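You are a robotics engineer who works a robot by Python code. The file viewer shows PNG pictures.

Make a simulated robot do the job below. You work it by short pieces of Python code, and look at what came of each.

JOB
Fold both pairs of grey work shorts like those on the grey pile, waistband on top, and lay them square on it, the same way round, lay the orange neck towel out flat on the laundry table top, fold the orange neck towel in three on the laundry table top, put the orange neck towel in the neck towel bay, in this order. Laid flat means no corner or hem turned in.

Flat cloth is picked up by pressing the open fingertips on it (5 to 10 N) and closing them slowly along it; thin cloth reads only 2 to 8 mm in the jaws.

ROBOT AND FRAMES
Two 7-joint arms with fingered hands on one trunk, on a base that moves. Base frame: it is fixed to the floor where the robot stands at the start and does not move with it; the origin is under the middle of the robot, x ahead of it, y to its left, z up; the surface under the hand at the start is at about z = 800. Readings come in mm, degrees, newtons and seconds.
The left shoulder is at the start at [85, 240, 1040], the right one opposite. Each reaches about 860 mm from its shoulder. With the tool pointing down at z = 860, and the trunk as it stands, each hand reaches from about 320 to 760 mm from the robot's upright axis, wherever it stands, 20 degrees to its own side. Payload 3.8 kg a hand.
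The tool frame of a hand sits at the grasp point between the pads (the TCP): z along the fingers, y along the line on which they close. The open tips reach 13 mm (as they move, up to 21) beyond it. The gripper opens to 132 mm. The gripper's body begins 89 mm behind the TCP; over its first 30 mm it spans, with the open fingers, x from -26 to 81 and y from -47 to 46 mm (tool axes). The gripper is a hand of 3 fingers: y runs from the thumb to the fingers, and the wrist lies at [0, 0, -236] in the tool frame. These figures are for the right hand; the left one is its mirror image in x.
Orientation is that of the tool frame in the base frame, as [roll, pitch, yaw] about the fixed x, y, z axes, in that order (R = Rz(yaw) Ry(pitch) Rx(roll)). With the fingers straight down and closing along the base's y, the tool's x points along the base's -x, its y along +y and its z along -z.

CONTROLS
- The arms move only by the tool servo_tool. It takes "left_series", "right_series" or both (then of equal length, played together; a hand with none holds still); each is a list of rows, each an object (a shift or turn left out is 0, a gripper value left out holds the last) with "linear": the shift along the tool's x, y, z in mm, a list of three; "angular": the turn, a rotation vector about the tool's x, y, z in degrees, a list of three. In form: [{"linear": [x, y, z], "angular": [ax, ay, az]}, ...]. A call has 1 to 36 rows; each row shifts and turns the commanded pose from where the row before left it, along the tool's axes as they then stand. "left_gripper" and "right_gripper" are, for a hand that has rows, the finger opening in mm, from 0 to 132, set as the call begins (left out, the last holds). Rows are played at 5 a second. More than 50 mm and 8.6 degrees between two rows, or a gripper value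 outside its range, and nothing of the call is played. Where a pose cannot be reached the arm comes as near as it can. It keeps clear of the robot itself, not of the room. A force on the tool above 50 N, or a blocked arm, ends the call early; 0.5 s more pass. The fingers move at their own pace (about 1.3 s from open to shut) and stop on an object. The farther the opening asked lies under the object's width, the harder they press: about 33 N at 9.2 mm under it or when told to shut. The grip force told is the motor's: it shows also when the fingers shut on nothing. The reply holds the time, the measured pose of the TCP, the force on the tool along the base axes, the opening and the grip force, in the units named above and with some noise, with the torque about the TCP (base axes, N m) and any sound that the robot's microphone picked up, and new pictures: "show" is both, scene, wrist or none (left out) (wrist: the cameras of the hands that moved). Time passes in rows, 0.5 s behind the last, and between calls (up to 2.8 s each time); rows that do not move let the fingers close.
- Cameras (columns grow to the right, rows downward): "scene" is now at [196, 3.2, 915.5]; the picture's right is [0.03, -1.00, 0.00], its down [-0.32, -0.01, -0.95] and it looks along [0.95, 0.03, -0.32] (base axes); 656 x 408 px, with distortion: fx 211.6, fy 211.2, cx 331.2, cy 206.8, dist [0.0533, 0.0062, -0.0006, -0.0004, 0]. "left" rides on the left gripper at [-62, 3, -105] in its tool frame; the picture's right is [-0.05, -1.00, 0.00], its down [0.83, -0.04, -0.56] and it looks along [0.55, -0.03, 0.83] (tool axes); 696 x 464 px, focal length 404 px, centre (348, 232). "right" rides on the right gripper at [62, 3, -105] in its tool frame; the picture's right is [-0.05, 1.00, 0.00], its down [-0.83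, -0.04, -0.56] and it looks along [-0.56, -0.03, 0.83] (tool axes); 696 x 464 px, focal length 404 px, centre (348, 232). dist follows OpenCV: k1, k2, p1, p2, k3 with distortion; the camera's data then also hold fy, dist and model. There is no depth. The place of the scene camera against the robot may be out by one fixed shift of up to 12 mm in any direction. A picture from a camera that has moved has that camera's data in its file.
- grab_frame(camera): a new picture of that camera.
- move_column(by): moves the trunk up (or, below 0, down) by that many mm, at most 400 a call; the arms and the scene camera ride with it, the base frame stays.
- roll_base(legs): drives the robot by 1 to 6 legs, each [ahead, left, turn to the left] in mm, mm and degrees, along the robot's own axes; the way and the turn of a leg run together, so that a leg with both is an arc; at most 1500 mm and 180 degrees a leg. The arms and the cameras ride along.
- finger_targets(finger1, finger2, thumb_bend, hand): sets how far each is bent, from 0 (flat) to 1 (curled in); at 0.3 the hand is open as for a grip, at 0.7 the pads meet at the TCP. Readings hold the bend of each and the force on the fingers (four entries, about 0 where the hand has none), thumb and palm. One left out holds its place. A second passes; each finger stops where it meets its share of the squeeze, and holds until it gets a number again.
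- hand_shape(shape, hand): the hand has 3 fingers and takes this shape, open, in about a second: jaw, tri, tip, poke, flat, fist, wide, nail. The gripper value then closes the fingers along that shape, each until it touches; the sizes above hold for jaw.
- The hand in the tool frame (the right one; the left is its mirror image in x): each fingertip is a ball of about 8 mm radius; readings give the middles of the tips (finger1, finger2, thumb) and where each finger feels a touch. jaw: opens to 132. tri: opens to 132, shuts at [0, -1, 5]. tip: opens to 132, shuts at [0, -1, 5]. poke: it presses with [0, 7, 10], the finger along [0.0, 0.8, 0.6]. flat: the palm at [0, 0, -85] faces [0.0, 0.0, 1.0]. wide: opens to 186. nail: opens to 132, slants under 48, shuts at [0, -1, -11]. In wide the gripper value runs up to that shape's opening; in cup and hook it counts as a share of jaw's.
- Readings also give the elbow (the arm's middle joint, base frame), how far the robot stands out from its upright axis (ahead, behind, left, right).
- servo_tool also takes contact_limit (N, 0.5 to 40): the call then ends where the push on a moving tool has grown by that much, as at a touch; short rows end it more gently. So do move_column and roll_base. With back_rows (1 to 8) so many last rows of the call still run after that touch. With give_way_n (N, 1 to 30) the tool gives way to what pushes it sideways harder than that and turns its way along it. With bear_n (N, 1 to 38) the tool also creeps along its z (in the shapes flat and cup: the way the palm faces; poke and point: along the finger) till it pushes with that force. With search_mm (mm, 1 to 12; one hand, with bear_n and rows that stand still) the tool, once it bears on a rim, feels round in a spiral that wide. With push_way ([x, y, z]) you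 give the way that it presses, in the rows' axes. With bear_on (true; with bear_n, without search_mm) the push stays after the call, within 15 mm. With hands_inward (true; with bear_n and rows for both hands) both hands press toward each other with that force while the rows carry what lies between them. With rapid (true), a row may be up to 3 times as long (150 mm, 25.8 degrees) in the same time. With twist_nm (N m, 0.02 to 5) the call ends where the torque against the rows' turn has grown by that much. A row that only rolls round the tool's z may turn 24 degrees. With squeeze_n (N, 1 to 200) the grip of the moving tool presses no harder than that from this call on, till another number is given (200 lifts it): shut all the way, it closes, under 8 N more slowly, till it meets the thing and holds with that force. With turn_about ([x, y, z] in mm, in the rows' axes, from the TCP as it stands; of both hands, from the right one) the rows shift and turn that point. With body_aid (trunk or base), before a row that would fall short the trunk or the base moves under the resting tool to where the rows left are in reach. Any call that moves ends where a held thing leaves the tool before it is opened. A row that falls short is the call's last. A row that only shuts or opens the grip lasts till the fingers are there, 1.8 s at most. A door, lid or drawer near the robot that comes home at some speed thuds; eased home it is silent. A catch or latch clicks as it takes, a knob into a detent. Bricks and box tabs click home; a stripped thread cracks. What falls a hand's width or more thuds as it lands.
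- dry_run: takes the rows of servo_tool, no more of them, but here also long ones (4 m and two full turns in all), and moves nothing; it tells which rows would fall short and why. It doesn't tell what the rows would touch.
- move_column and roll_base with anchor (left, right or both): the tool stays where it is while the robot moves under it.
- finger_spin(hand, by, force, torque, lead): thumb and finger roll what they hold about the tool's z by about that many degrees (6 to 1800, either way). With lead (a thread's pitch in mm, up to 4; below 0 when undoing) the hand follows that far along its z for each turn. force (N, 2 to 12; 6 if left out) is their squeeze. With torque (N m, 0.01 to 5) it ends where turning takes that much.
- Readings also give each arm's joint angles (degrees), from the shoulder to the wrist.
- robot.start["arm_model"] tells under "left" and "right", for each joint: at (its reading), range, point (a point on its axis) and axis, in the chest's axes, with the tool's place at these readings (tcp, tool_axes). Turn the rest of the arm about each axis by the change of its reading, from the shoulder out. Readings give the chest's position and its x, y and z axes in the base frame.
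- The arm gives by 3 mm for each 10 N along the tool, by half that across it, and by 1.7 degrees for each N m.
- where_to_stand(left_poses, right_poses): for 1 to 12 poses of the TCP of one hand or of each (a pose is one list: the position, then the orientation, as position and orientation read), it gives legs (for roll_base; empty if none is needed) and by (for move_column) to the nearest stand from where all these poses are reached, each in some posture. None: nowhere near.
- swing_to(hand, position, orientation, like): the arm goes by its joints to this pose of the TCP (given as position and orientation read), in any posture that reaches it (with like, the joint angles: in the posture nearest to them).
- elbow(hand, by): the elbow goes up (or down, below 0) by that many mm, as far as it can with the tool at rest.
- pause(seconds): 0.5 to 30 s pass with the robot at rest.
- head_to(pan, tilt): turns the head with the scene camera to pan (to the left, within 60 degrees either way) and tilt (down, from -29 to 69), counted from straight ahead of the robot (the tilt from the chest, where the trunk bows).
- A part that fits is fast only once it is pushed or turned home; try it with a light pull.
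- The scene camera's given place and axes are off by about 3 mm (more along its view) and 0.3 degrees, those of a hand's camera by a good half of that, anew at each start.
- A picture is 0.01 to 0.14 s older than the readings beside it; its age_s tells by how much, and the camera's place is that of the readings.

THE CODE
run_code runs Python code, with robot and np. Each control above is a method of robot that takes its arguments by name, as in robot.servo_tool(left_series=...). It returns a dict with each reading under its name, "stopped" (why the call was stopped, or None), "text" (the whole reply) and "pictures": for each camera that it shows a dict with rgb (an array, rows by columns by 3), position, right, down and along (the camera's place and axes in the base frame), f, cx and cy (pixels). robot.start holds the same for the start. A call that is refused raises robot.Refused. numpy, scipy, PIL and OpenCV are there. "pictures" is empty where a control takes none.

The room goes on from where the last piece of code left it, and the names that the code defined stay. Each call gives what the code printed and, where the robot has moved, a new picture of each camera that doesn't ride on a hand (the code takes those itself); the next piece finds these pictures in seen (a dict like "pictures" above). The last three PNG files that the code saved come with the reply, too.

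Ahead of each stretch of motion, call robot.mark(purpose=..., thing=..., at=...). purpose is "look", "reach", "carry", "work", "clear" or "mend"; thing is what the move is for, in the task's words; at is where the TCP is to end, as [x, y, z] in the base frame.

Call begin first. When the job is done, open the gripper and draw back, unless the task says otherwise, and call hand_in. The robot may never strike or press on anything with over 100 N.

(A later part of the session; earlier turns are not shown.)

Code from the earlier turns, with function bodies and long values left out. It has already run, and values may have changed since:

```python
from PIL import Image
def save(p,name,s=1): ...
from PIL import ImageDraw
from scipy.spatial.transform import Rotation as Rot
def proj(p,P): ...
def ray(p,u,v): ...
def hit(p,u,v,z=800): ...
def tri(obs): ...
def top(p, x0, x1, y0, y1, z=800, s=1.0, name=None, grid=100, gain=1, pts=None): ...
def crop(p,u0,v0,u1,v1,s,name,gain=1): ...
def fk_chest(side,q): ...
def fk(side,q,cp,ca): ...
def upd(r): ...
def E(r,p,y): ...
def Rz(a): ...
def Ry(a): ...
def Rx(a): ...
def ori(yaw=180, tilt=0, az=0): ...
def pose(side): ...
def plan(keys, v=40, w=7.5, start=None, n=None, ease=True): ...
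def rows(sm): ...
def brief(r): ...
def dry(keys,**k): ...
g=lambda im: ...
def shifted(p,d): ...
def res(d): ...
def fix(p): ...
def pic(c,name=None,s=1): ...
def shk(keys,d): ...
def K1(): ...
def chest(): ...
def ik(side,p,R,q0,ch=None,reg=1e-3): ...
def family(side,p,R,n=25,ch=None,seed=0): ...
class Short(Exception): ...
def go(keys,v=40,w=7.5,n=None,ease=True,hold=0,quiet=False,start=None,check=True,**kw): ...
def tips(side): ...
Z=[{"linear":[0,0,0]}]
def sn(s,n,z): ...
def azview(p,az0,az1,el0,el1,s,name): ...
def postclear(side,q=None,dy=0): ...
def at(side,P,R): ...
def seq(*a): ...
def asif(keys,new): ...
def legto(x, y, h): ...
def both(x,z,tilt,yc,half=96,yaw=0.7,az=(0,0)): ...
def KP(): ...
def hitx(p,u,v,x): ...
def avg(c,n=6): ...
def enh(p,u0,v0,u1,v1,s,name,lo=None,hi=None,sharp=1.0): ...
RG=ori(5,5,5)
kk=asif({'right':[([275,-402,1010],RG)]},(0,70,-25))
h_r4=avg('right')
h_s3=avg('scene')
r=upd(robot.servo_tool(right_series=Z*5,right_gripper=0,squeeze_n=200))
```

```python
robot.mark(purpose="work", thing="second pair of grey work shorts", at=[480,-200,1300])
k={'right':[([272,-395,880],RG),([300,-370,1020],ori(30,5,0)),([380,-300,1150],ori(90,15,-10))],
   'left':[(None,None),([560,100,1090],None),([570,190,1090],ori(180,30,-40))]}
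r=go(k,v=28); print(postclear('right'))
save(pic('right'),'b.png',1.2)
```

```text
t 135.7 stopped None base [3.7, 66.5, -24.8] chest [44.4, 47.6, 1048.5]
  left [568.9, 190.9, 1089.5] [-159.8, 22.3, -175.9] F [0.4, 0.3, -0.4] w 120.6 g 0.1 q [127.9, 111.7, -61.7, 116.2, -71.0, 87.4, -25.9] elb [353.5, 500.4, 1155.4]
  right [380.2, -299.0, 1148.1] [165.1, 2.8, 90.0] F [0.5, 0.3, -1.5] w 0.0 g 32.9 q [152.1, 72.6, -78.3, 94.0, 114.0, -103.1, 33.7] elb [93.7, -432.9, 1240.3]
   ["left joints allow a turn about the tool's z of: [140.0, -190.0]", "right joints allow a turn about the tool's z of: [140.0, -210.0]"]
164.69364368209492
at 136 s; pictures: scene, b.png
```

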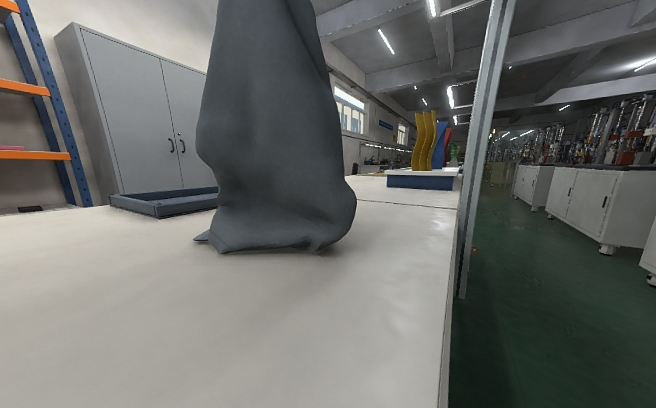

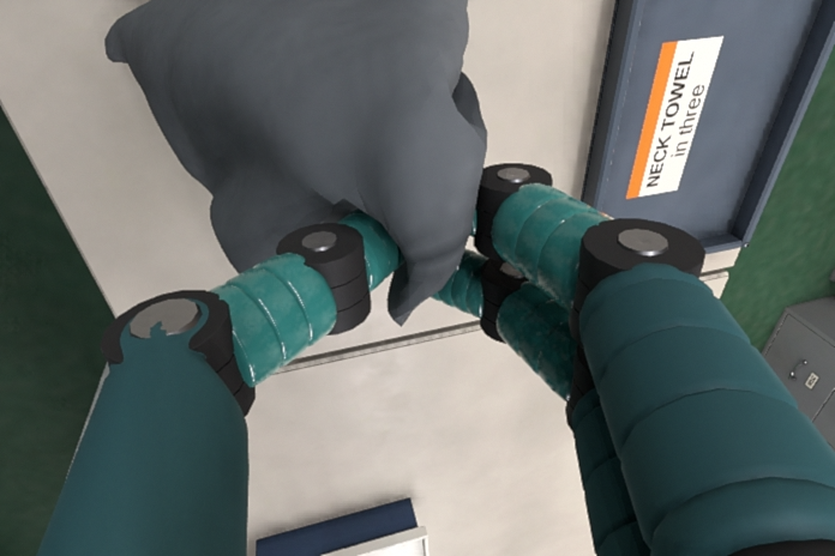

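```python
r=upd(robot.move_column(by=132)); brief(r)
new=(3,66,0)
k=asif({'right':[([520,-110,1360],ori(150,45,10)),([560,-60,1440],ori(180,80,15))],'left':[([520,380,1220],ori(200,35,-25)),([500,420,1220],ori(200,45,-35))]},new)
r=go(k,v=35)
r=upd(robot.roll_base(legs=[[0,0,24.8]])); brief(r)
r=upd(robot.head_to(pan=-15,tilt=-3))
g_s1=avg('scene'); save(g_s1,'a.png',2); g_l1=avg('left'); save(g_l1,'l.png',1.5); save(pic('right'),'r.png',1.2)
```

```text
t 139.4 stopped None base [3.7, 66.5, -24.8] chest [-14.4, 73.1, 1182.8]
  left [571.2, 189.4, 1217.1] [-159.9, 21.9, -176.0] F [-0.6, 0.1, 0.0] w 120.6 g 0.0 q [79.1, 91.6, -35.2, 104.8, -80.2, 90.4, -27.3] elb [350.4, 490.8, 1276.2]
  right [383.1, -301.0, 1275.7] [165.4, 2.5, 89.7] F [0.1, 0.5, -2.5] w 0.0 g 32.8 q [108.5, 55.0, -48.7, 79.5, 95.0, -114.1, 27.6] elb [107.9, -397.1, 1327.2]
t 142.8 stopped None base [3.7, 66.5, -24.8] chest [-14.3, 73.7, 1183.9]
  left [600.4, 180.5, 1223.4] [-140.3, 24.5, -176.0] F [0.7, 0.7, 0.6] w 120.6 g 0.1 q [61.8, 97.0, -26.2, 100.0, -67.2, 68.2, -43.6] elb [321.1, 516.9, 1265.9]
  right [452.5, -278.5, 1446.0] [123.9, 72.3, 112.8] F [-0.1, 0.4, -2.8] w 0.0 g 32.7 q [111.9, 68.8, -53.4, 106.8, 58.2, -68.2, -17.3] elb [38.6, -423.2, 1343.9]
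   ["left joints allow a turn about the tool's z of: [130.0, -220.0]", "right joints allow a turn about the tool's z of: [290.0, -160.0]"]
t 144.7 stopped None base [1.1, 68.8, 0.6] chest [-16.1, 66.7, 1183.9]
  left [495.1, 425.8, 1224.4] [-140.5, 24.6, -150.7] F [-1.0, -0.1, 0.1] w 120.6 g 0.1 q [61.9, 97.0, -26.2, 100.0, -67.3, 68.2, -43.5] elb [100.1, 610.1, 1264.5]
  right [558.0, -51.2, 1444.7] [123.7, 72.2, 137.9] F [-1.2, -0.7, -2.9] w 0.0 g 32.6 q [111.9, 68.8, -53.4, 107.0, 58.1, -68.4, -17.0] elb [245.5, -361.4, 1344.8]
at 148 s; pictures: scene, a.png, l.png, r.png
```

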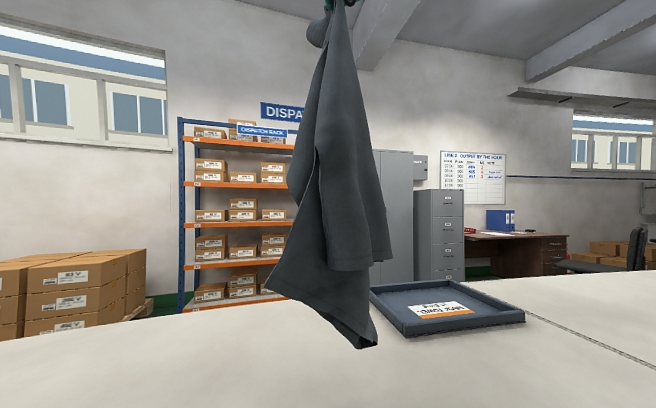

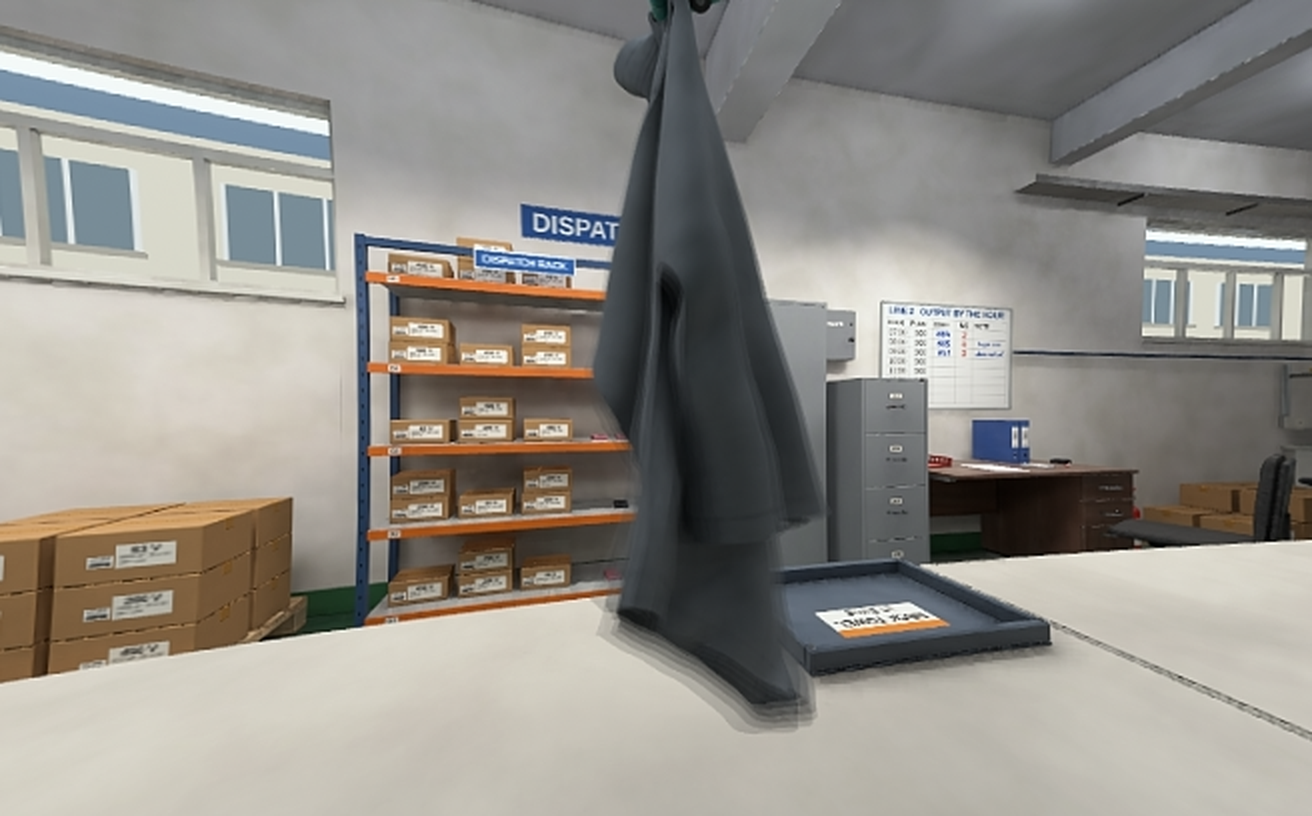

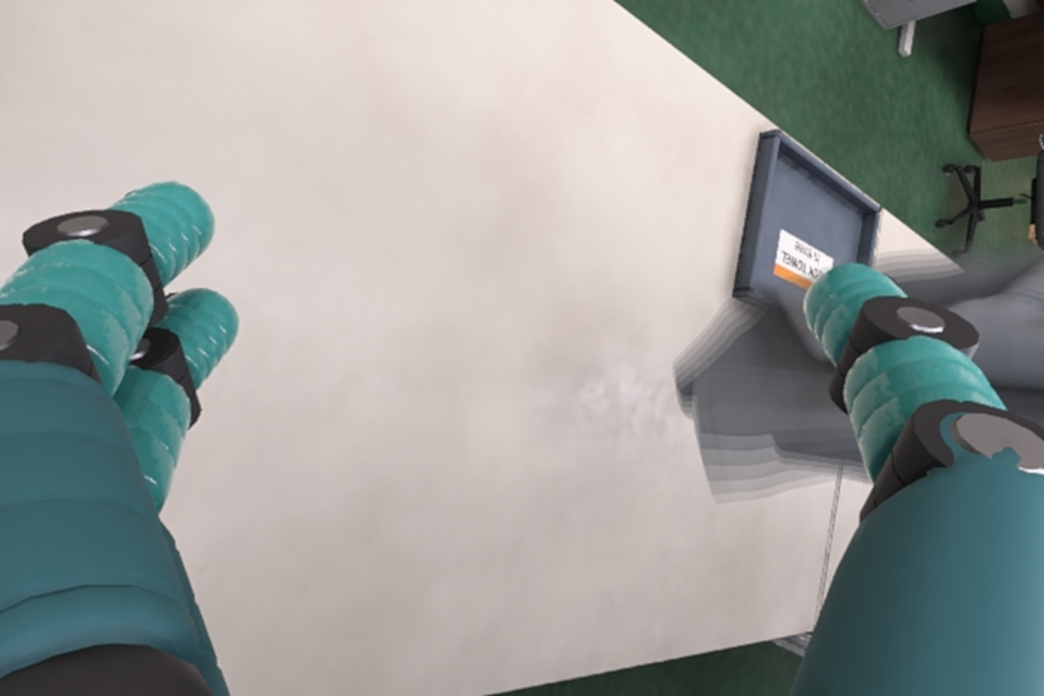

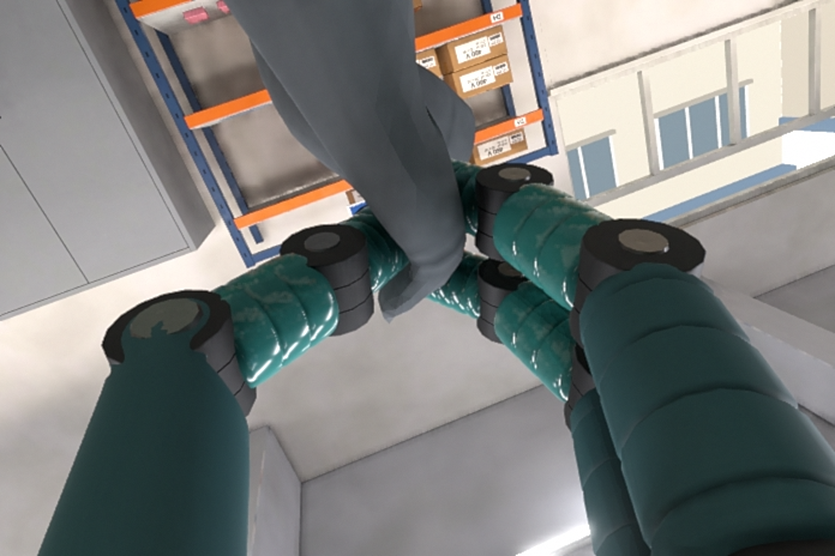

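```python
robot.mark(purpose="reach", thing="other waist corner of the second pair", at=[500,250,1180])
k={'right':[([480,-70,1445],ori(255,85,75))],'left':[([500,300,1200],ori(95,105,-85))]}
r=go(k,v=30,w=6)
r=upd(robot.pause(seconds=2))
g_s1=pic('scene','a.png',2); g_l1=pic('left','l.png',1.7); save(pic('right'),'r.png',1.2)
```

```text
t 151.9 stopped None base [1.1, 68.8, 0.6] chest [-15.8, 66.7, 1182.7]
  left [498.4, 299.4, 1200.4] [0.0, 74.8, -85.0] F [0.2, 0.4, 0.2] w 120.9 g 0.0 q [41.8, 50.7, -3.9, 79.5, -28.9, 74.3, -159.7] elb [199.2, 534.8, 1035.2]
  right [481.2, -69.5, 1448.0] [178.1, 85.3, -106.8] F [-0.3, -0.6, -2.9] w 0.0 g 33.2 q [83.9, 70.5, -22.7, 86.8, 136.3, -59.8, -117.0] elb [244.9, -406.3, 1249.0]
   ["left joints allow a turn about the tool's z of: [30.0, -360.0]", "right joints allow a turn about the tool's z of: [300.0, -60.0]"]
at 156 s; pictures: scene, a.png, l.png, r.png
```

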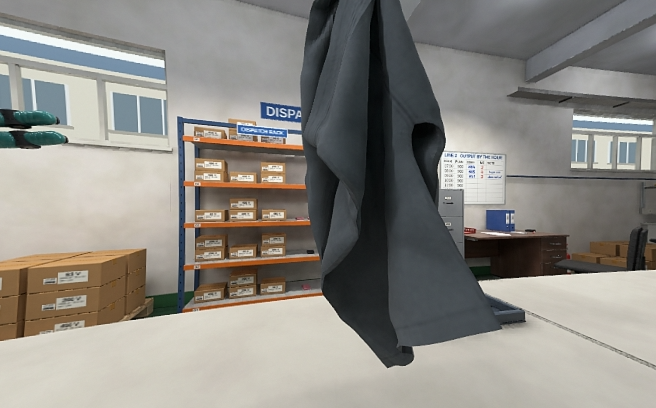

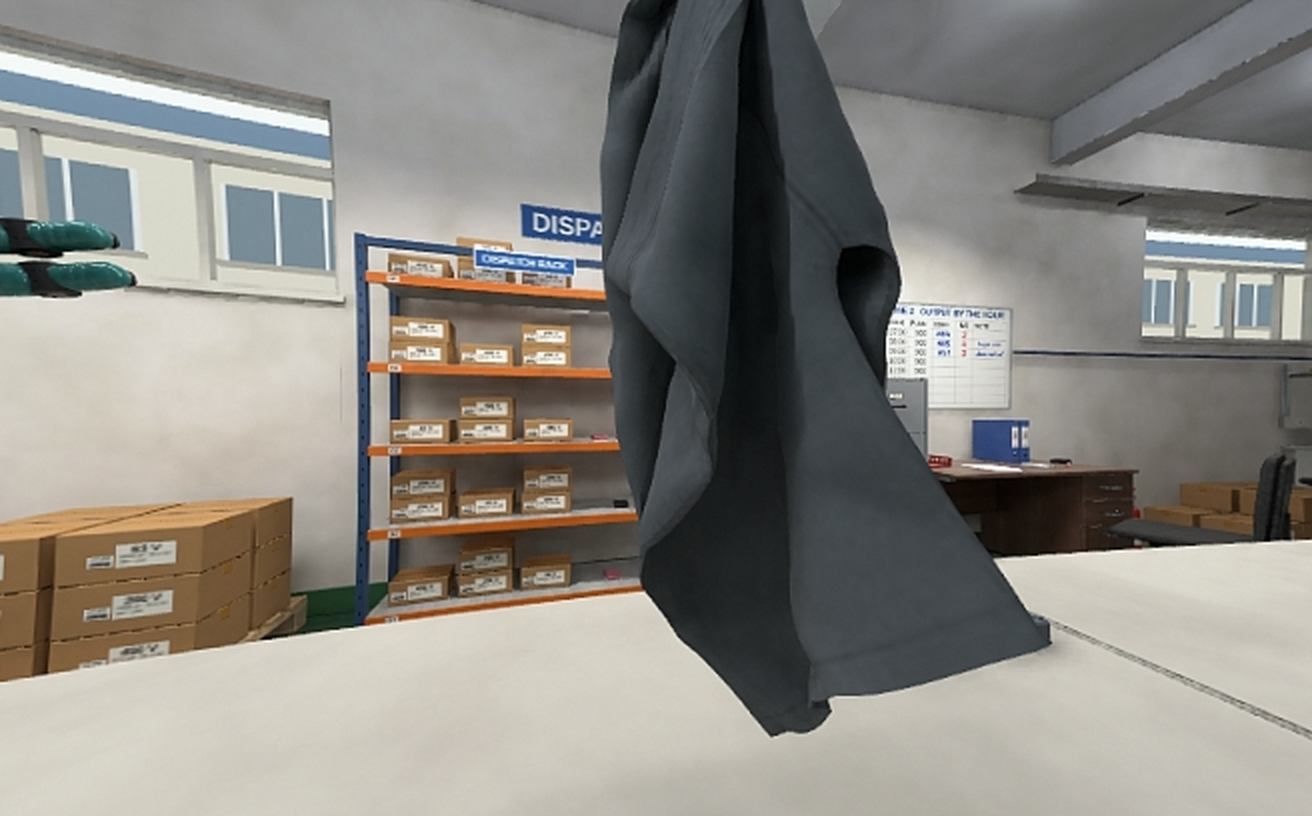

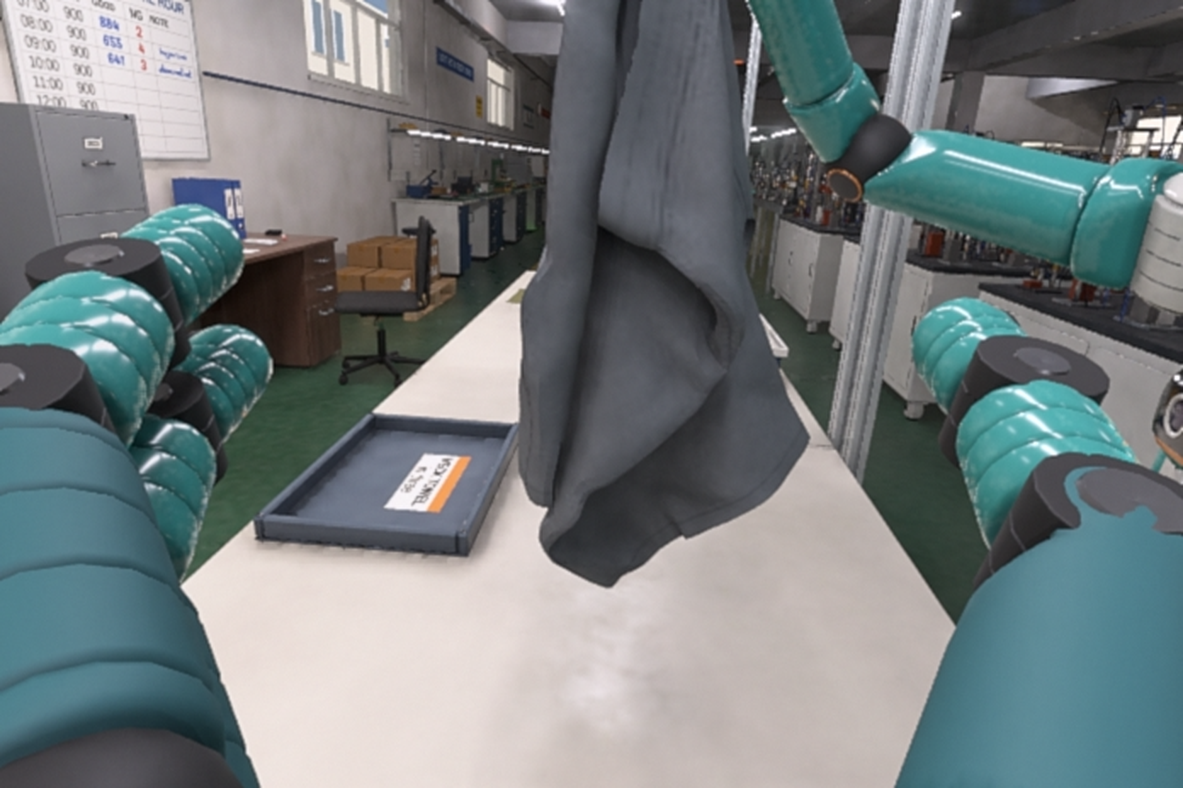

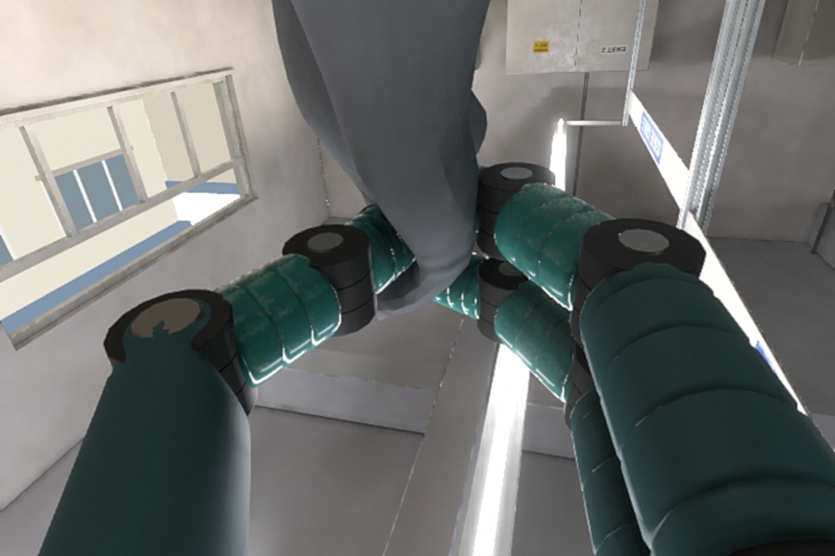

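```python
g_l1=avg('left',6); g_s1=avg('scene',6)
enh(g_l1,290,0,490,260,4.5,'a.png',30,140,sharp=1.0)
enh(g_s1,280,0,420,240,5,'b.png',15,100,sharp=1.0)
```

```text
at 156 s; pictures: a.png, b.png
```

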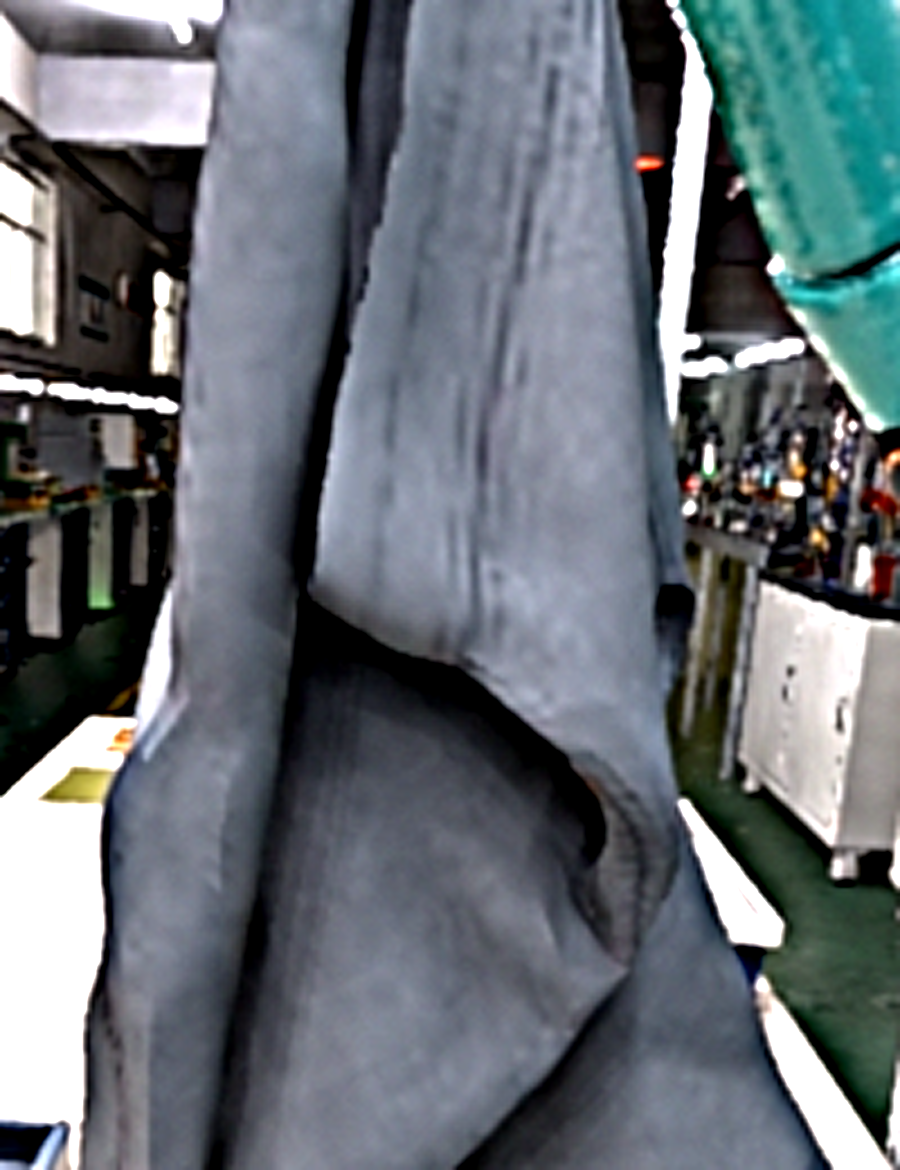

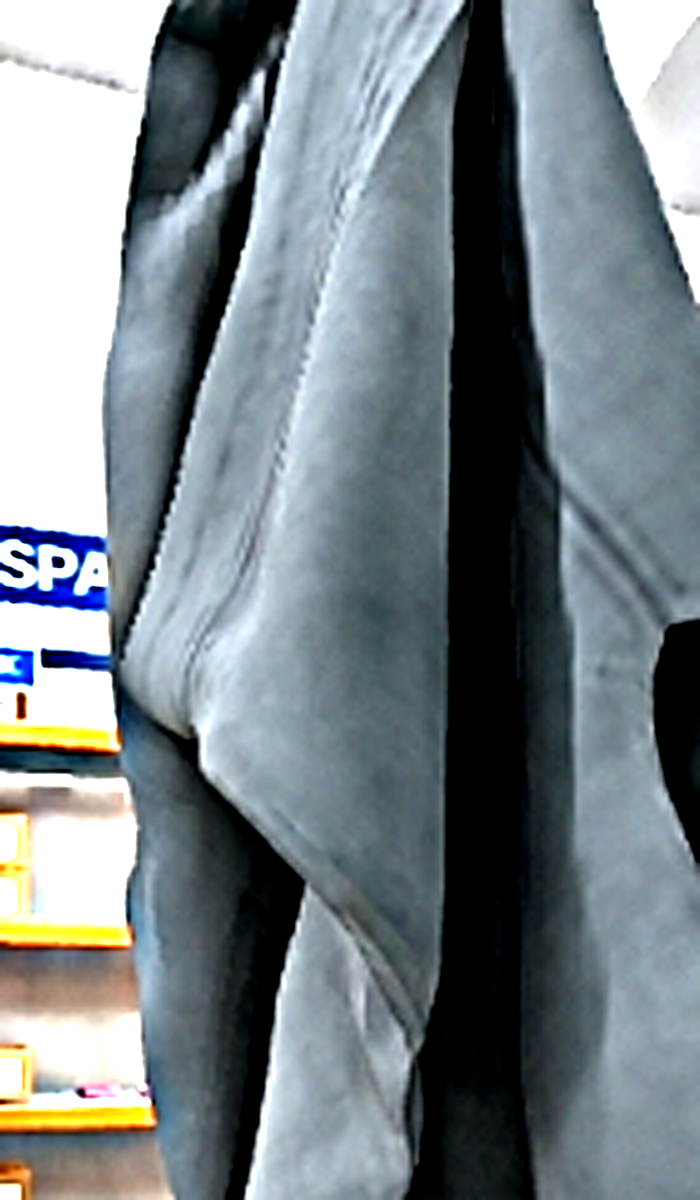

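```python
L=lambda u,v:(g_l1,290+u/4.5-.4,v/4.5-.4); S=lambda u,v:(g_s1,280+u/5-.4,v/5-.4)
C2,e=tri([L(311,590),S(120,668)]);print(C2,e)
C2b,e=tri([L(465,660),S(190,735)]);print(C2b,e)
C2c,e=tri([L(675,850),S(430,1020)]);print(C2c,e)
# points of the waist edge / seam higher up, matched by the epipolar line
def match(lp,curve):
    best=None
    for (a,b) in zip(curve[:-1],curve[1:]):
        for t in np.linspace(0,1,30):
            X,e=tri([L(*lp),S(*(np.array(a)*(1-t)+np.array(b)*t))]);n=np.linalg.norm(e)
            if best is None or n<best[1]: best=(X.round(),n)
    return best
edge=[(120,668),(160,560),(200,380),(250,220),(270,100),(297,0)]; seam=[(190,735),(195,660),(255,560),(280,450),(320,260),(365,120),(420,0)]
for lp in [(322,480),(345,360),(385,200),(408,20)]: print('edge',match(lp,edge))
for lp in [(475,560),(480,450),(510,280),(550,80)]: print('seam',match(lp,seam))
```

```text
[ 508.9913711   10.0384194 1204.7478421] [array([ 2. , -4.8]), array([-0.4,  3.8])]
[ 475.88360699   -4.27975275 1184.50280907] [array([-0.5,  1. ]), array([ 0.1, -0.9])]
[ 417.36251221  -46.96394703 1123.30834222] [array([-2.2, 11.1]), array([  2.6, -12.1])]
edge (array([ 510.,    5., 1223.]), np.float64(0.14142135623730953))
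edge (array([ 507.,   -4., 1248.]), np.float64(0.5099019513592785))
edge (array([ 500.,  -11., 1281.]), np.float64(0.43588989435406733))
edge (array([ 499.,  -22., 1317.]), np.float64(0.17320508075688776))
seam (array([ 475.,   -8., 1207.]), np.float64(0.0))
seam (array([ 476.,  -21., 1231.]), np.float64(0.17320508075688776))
seam (array([ 472.,  -29., 1267.]), np.float64(0.14142135623730953))
seam (array([ 466.,  -39., 1309.]), np.float64(0.1))
at 156 s; pictures: none, as the robot has not moved
```

```python
def fromyz(y,z):
    z=np.array(z,float);z/=np.linalg.norm(z);y=np.array(y,float);y-=z*(y@z);y/=np.linalg.norm(y)
    return Rot.from_matrix(np.stack([np.cross(y,z),y,z],1))
RC=fromyz([0.38,-0.42,-0.82],[0.32,-0.77,0.55]); PC=np.array([489,-6,1217.])
zc=RC.apply([0,0,1])
r=go({'left':[(PC-75*zc,RC)]},v=30,w=6,left_gripper=64)
g_l2=avg('left',3); g_s2=avg('scene',3)
def mark_on(p,pts,name,s=1.6,gain=1.3):
    I=Image.fromarray(np.clip(p['rgb']*gain,0,255).astype(np.uint8)).resize((int(p['rgb'].shape[1]*s),int(p['rgb'].shape[0]*s)),Image.LANCZOS);d=ImageDraw.Draw(I)
    for i,P in enumerate(pts):
        u,v=(proj(p,P)+.5)*s; d.ellipse([u-4,v-4,u+4,v+4],outline='red'); d.text((u+6,v-6),str(i),fill='yellow')
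    I.save(name)
tp=[PC+RC.apply(t) for t in ([-12,40,5],[12,40,5],[0,-41,4])]
mark_on(g_l2,[C2,C2b,PC]+tp,'a.png'); mark_on(g_s2,[C2,C2b,PC]+tp,'b.png',2,1.6)
```

```text
t 159.2 stopped None base [1.1, 68.8, 0.6] chest [-15.9, 66.8, 1184.3]
  left [467.3, 51.5, 1174.6] [-56.3, 9.4, -151.0] F [0.3, 0.5, 0.8] w 63.9 g 0.1 q [35.0, 27.7, -28.3, 108.9, -18.7, 18.8, -121.2] elb [185.6, 428.3, 937.2]
  right [481.0, -69.1, 1448.2] [178.2, 85.1, -106.8] F [0.3, 0.3, -2.8] w 0.0 g 33.1 q [83.7, 70.4, -22.8, 86.7, 136.3, -59.8, -117.1] elb [244.3, -406.3, 1249.8]
   ["left joints allow a turn about the tool's z of: [90.0, -360.0]"]
at 159 s; pictures: scene, a.png, b.png
```

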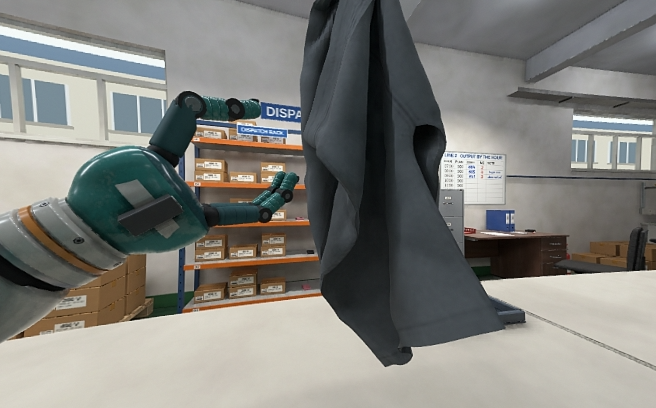

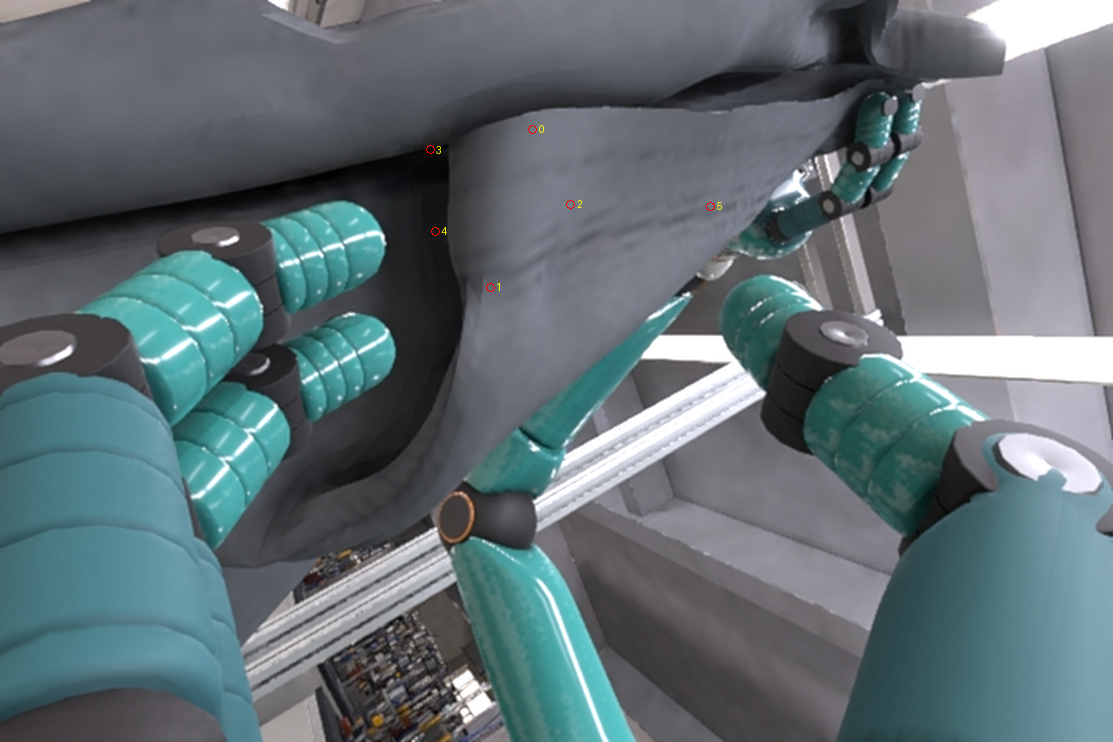

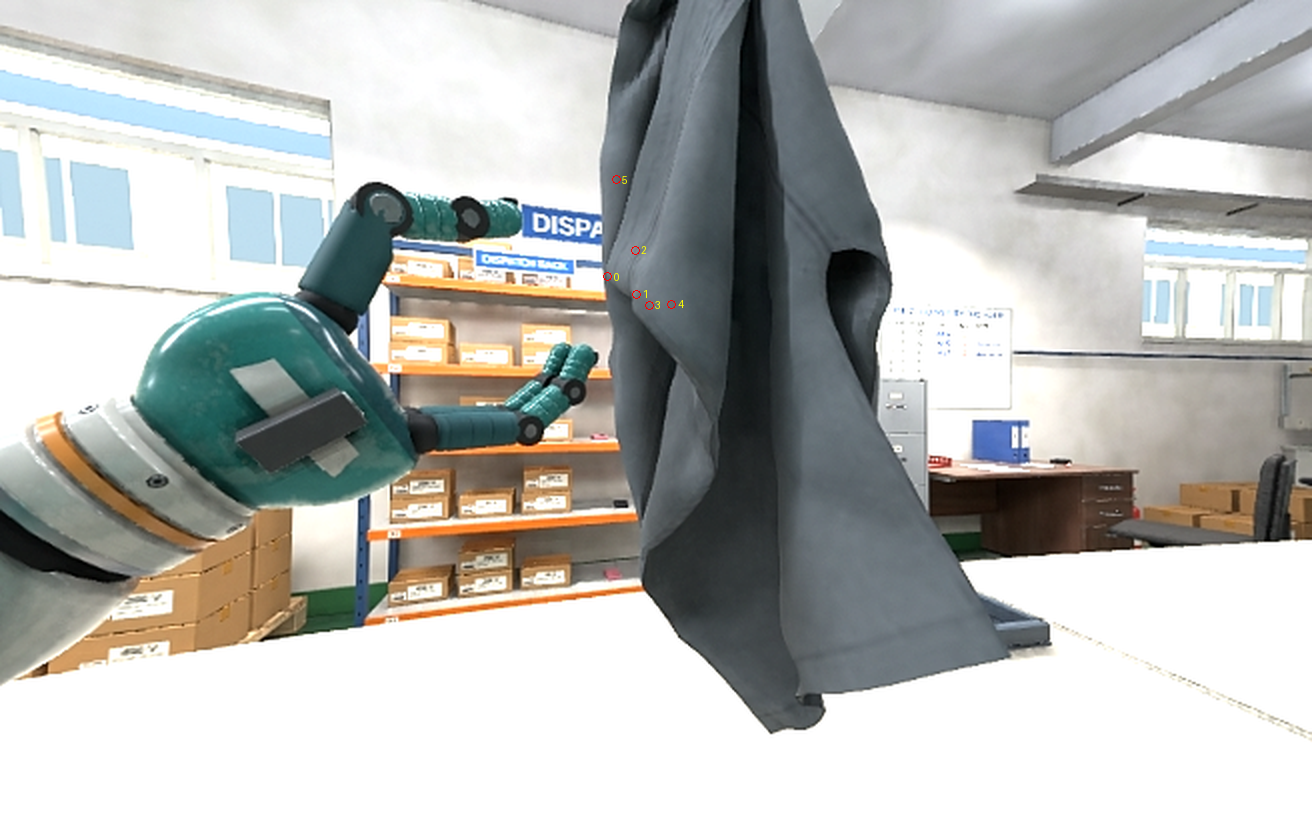

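```python
PC2=PC+RC.apply([7,10,2])
r=go({'left':[(PC2-45*zc,RC),(PC2,RC)]},v=18,left_gripper=76)
g_l2=pic('left'); g_s2=pic('scene'); mark_on(g_l2,[],'a.png'); enh(g_s2,220,60,420,260,5,'b.png',10,130,sharp=.5)
```

```text
t 160.8 stopped None base [1.1, 68.8, 0.6] chest [-15.9, 66.7, 1184.3]
  left [488.1, -14.4, 1210.0] [-55.9, 9.1, -151.5] F [0.1, -1.0, -0.2] w 74.4 g 0.0 q [45.2, 20.1, -31.7, 102.2, -20.7, 13.2, -120.5] elb [234.5, 373.9, 957.1]
  right [481.1, -69.2, 1448.2] [178.2, 85.2, -106.9] F [-0.4, 0.5, -1.3] w 0.0 g 32.7 q [83.7, 70.4, -22.8, 86.7, 136.3, -59.8, -117.1] elb [244.3, -406.3, 1249.8]
   ["left joints allow a turn about the tool's z of: [90.0, -360.0]"]
at 161 s; pictures: scene, a.png, b.png
```

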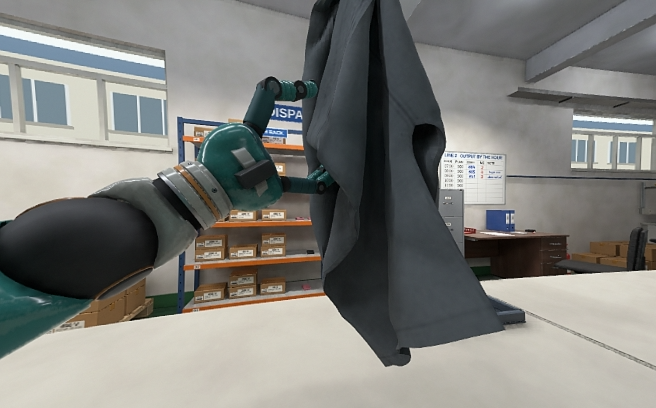

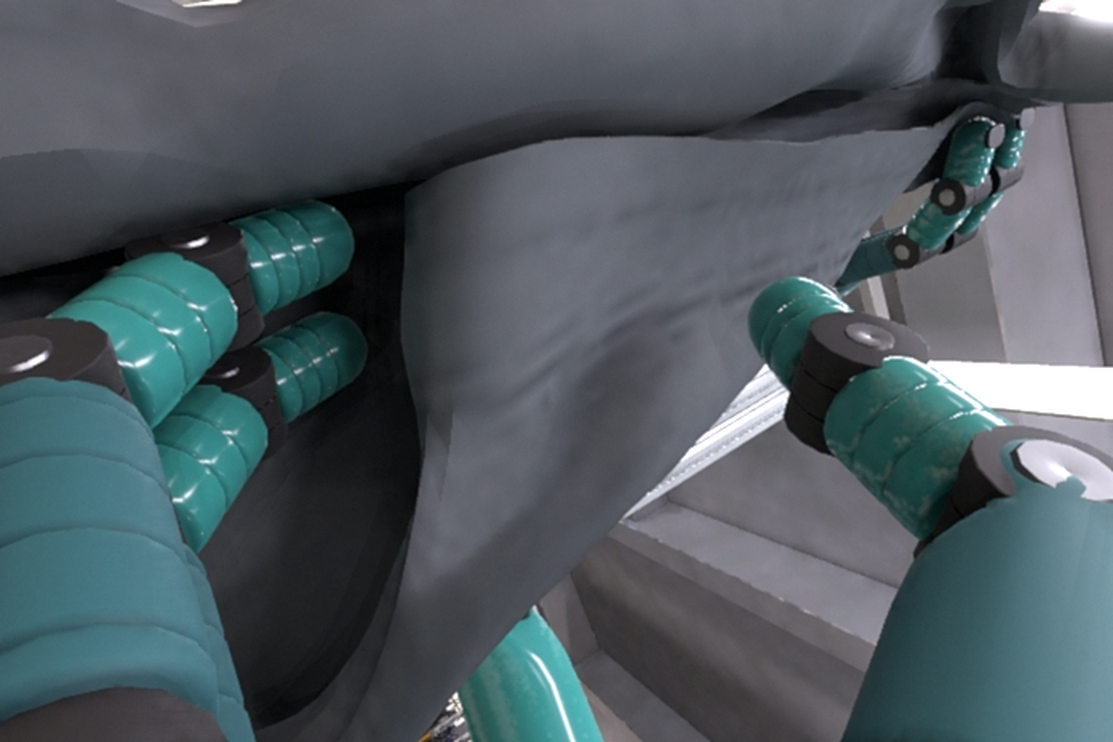

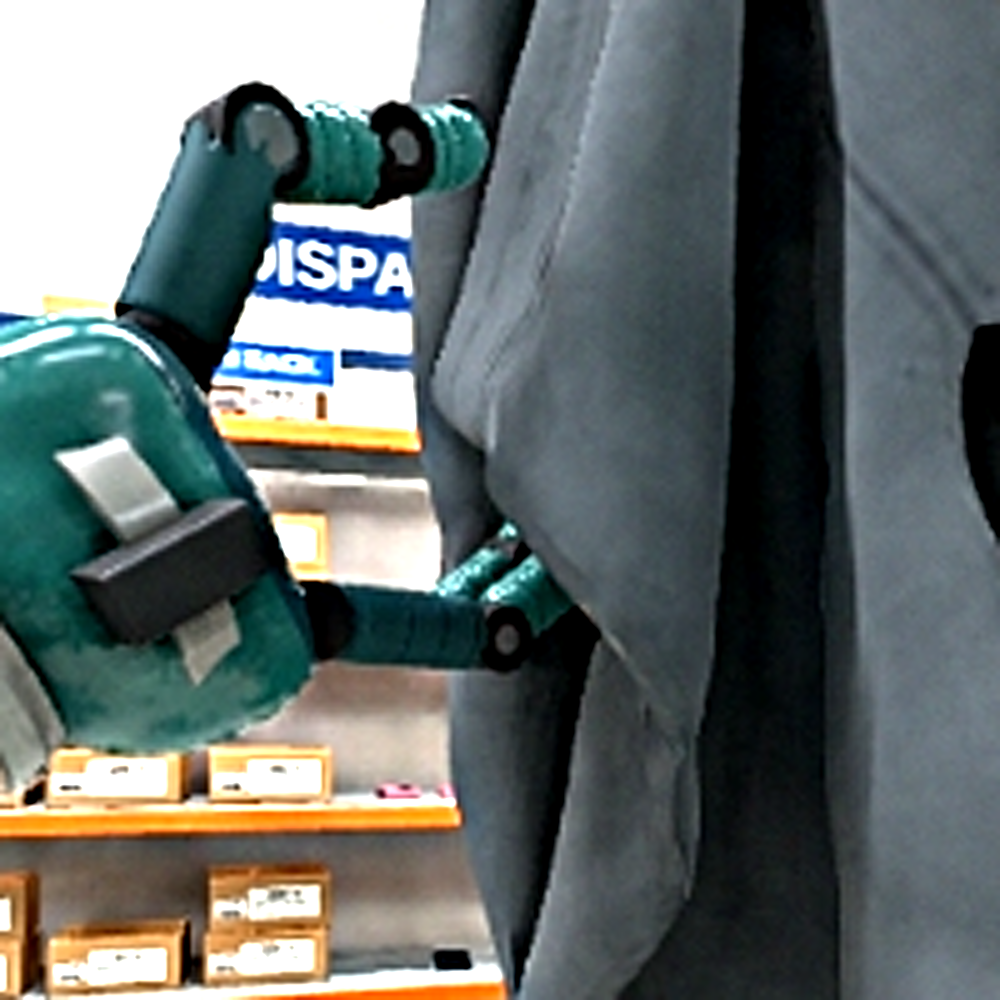

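```python
r=upd(robot.servo_tool(left_series=Z*7,left_gripper=0,squeeze_n=200)); brief(r)
save(pic('left'),'b.png',1.3)
robot.mark(purpose="work", thing="second pair of grey work shorts", at=[490,150,1440])
RH=fromyz([1,0,0],[0,-1,0])
r=go({'left':[([487,50,1235],fromyz([0.6,-0.2,-0.7],[0.2,-0.9,0.35])),([487,120,1320],fromyz([0.9,0,-0.4],[0.1,-1,0.2]))]},v=22,w=6)
save(pic('left'),'l.png',1.5); save(pic('scene'),'a.png',2)
```

```text
t 166.0 stopped None base [1.1, 68.8, 0.6] chest [-15.9, 66.7, 1184.3]
  left [488.1, -14.1, 1209.8] [-55.9, 9.0, -151.5] F [-0.2, -1.3, -0.3] w 0.1 g 28.9 q [45.1, 20.2, -31.7, 102.3, -20.7, 13.2, -120.5] elb [235.3, 375.4, 957.5]
  right [481.1, -69.2, 1448.1] [178.1, 85.2, -107.0] F [-0.7, -0.7, -2.1] w 0.0 g 32.9 q [83.6, 70.4, -22.8, 86.7, 136.3, -59.8, -117.1] elb [244.3, -406.3, 1249.8]
   ["left joints allow a turn about the tool's z of: [90.0, -360.0]"]
t 168.9 stopped None base [1.1, 68.8, 0.6] chest [-15.4, 66.7, 1183.9]
  left [486.7, 121.3, 1317.9] [-64.5, 63.0, -151.1] F [0.3, -0.6, -0.1] w 0.1 g 33.1 q [65.7, 57.3, -29.7, 97.8, -25.2, 39.2, -125.6] elb [258.4, 522.9, 1141.0]
  right [481.2, -69.1, 1448.1] [178.1, 85.3, -106.9] F [-0.1, 0.1, -2.8] w 0.0 g 33.1 q [83.8, 70.5, -22.8, 86.8, 136.3, -59.7, -117.0] elb [244.3, -406.3, 1249.8]
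   ["left joints allow a turn about the tool's z of: [70.0, -360.0]"]
at 170 s; pictures: scene, b.png, l.png, a.png
```

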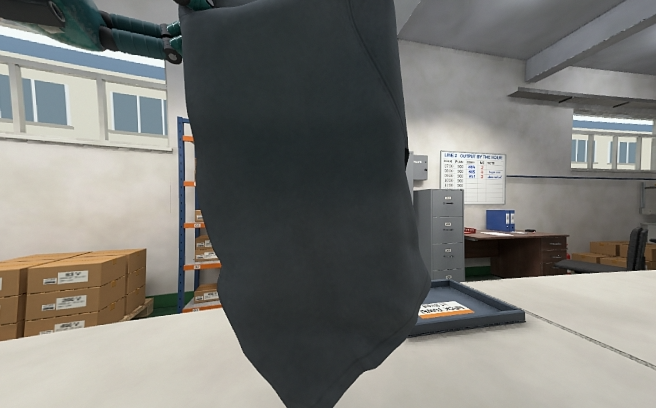

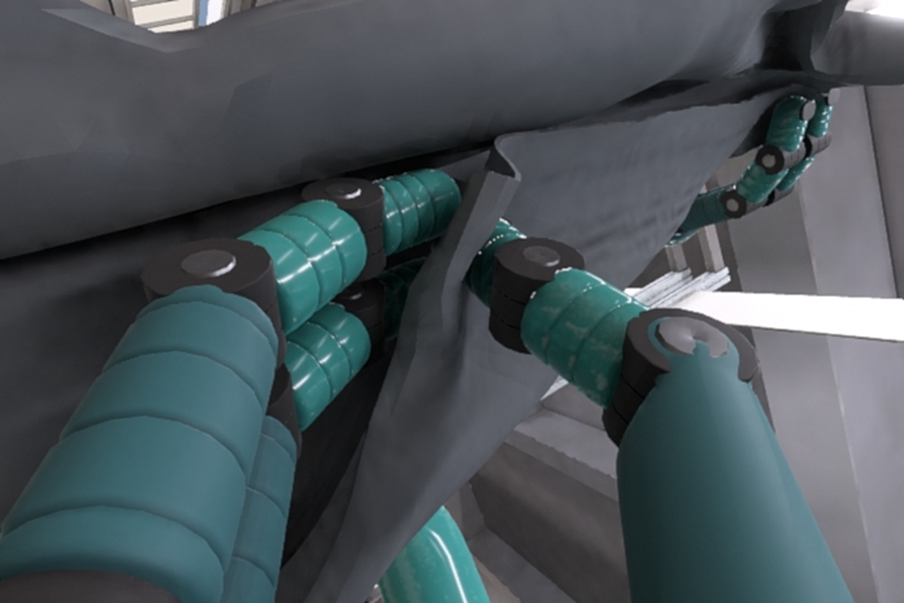

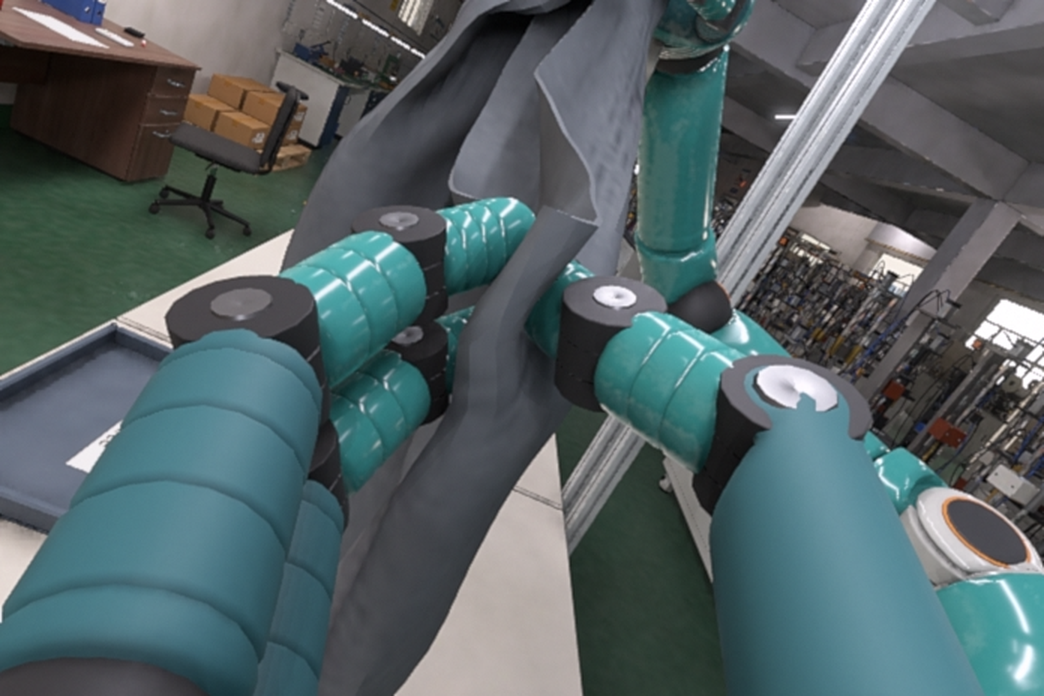

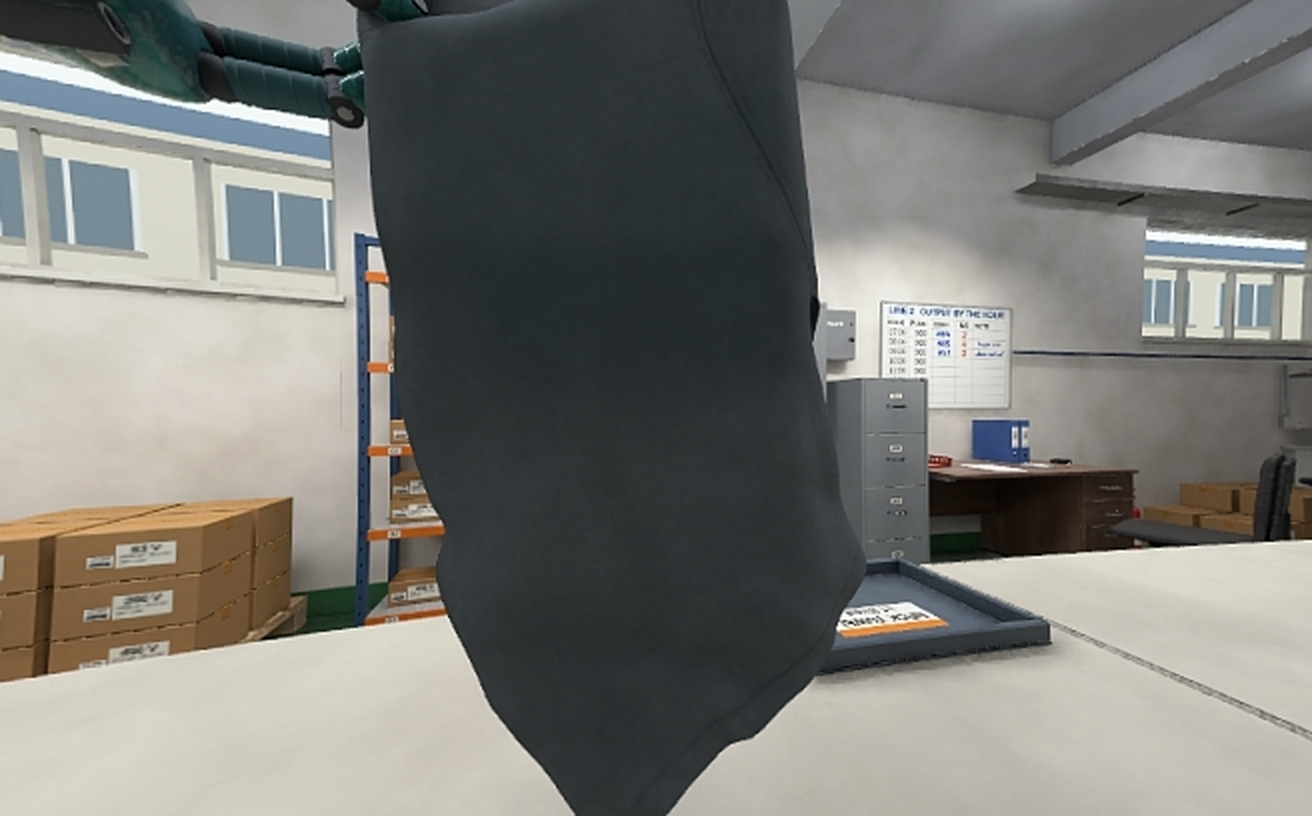

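```python
RH=fromyz([1,0,0],[0,-1,0.05])
k={'left':[([500,150,1410],RH),([510,140,1490],RH)],'right':[([495,-80,1380],ori(260,85,80)),([505,-10,1300],ori(265,90,85))]}
r=go(k,v=22,w=6)
save(pic('left'),'b.png',1.3)
r=go({'right':[([505,-18,1298],None),([500,-90,1290],None),([490,-200,1230],fromyz([0,-0.1,1],[0.1,1,0.1])),([490,-220,1150],fromyz([1,0,0],[0.05,1,0.2]))]},v=30,w=7.5,right_gripper=70)
r=upd(robot.pause(seconds=2))
g_r3=pic('right','r.png',1.6); g_s3=pic('scene','a.png',2)
```

```text
t 175.2 stopped None base [1.1, 68.8, 0.6] chest [-15.9, 66.8, 1184.2]
  left [511.2, 131.4, 1482.1] [6.6, 88.7, -84.0] F [-0.4, -9.8, -18.8] w 0.1 g 33.0 q [97.9, 50.7, -31.1, 60.7, -34.0, 69.6, -133.4] elb [304.1, 444.1, 1277.1]
  right [502.1, -8.5, 1307.9] [-10.7, 89.0, 74.1] F [2.3, 9.2, 15.8] w 0.0 g 32.6 q [65.5, 56.6, -21.4, 92.1, 139.0, -53.8, -136.8] elb [269.4, -379.0, 1144.4]
   ["left joints allow a turn about the tool's z of: [50.0, -340.0]", "right joints allow a turn about the tool's z of: [320.0, -50.0]"]
t 182.1 stopped None base [1.1, 68.8, 0.6] chest [-15.5, 66.8, 1183.8]
  left [508.9, 137.8, 1489.9] [5.1, 87.3, -85.1] F [0.8, -0.6, -2.5] w 0.1 g 32.6 q [98.2, 51.1, -30.4, 60.5, -33.4, 69.1, -133.2] elb [300.7, 447.4, 1279.2]
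  right [489.8, -226.7, 1145.4] [-3.4, -80.1, -89.3] F [0.6, -0.1, 0.3] w 70.3 g 0.1 q [38.5, 50.6, 4.4, 68.4, 144.8, -91.8, 19.6] elb [192.9, -402.3, 1029.5]
   ["right joints allow a turn about the tool's z of: [160.0, -210.0]"]
at 185 s; pictures: scene, b.png, r.png, a.png
```

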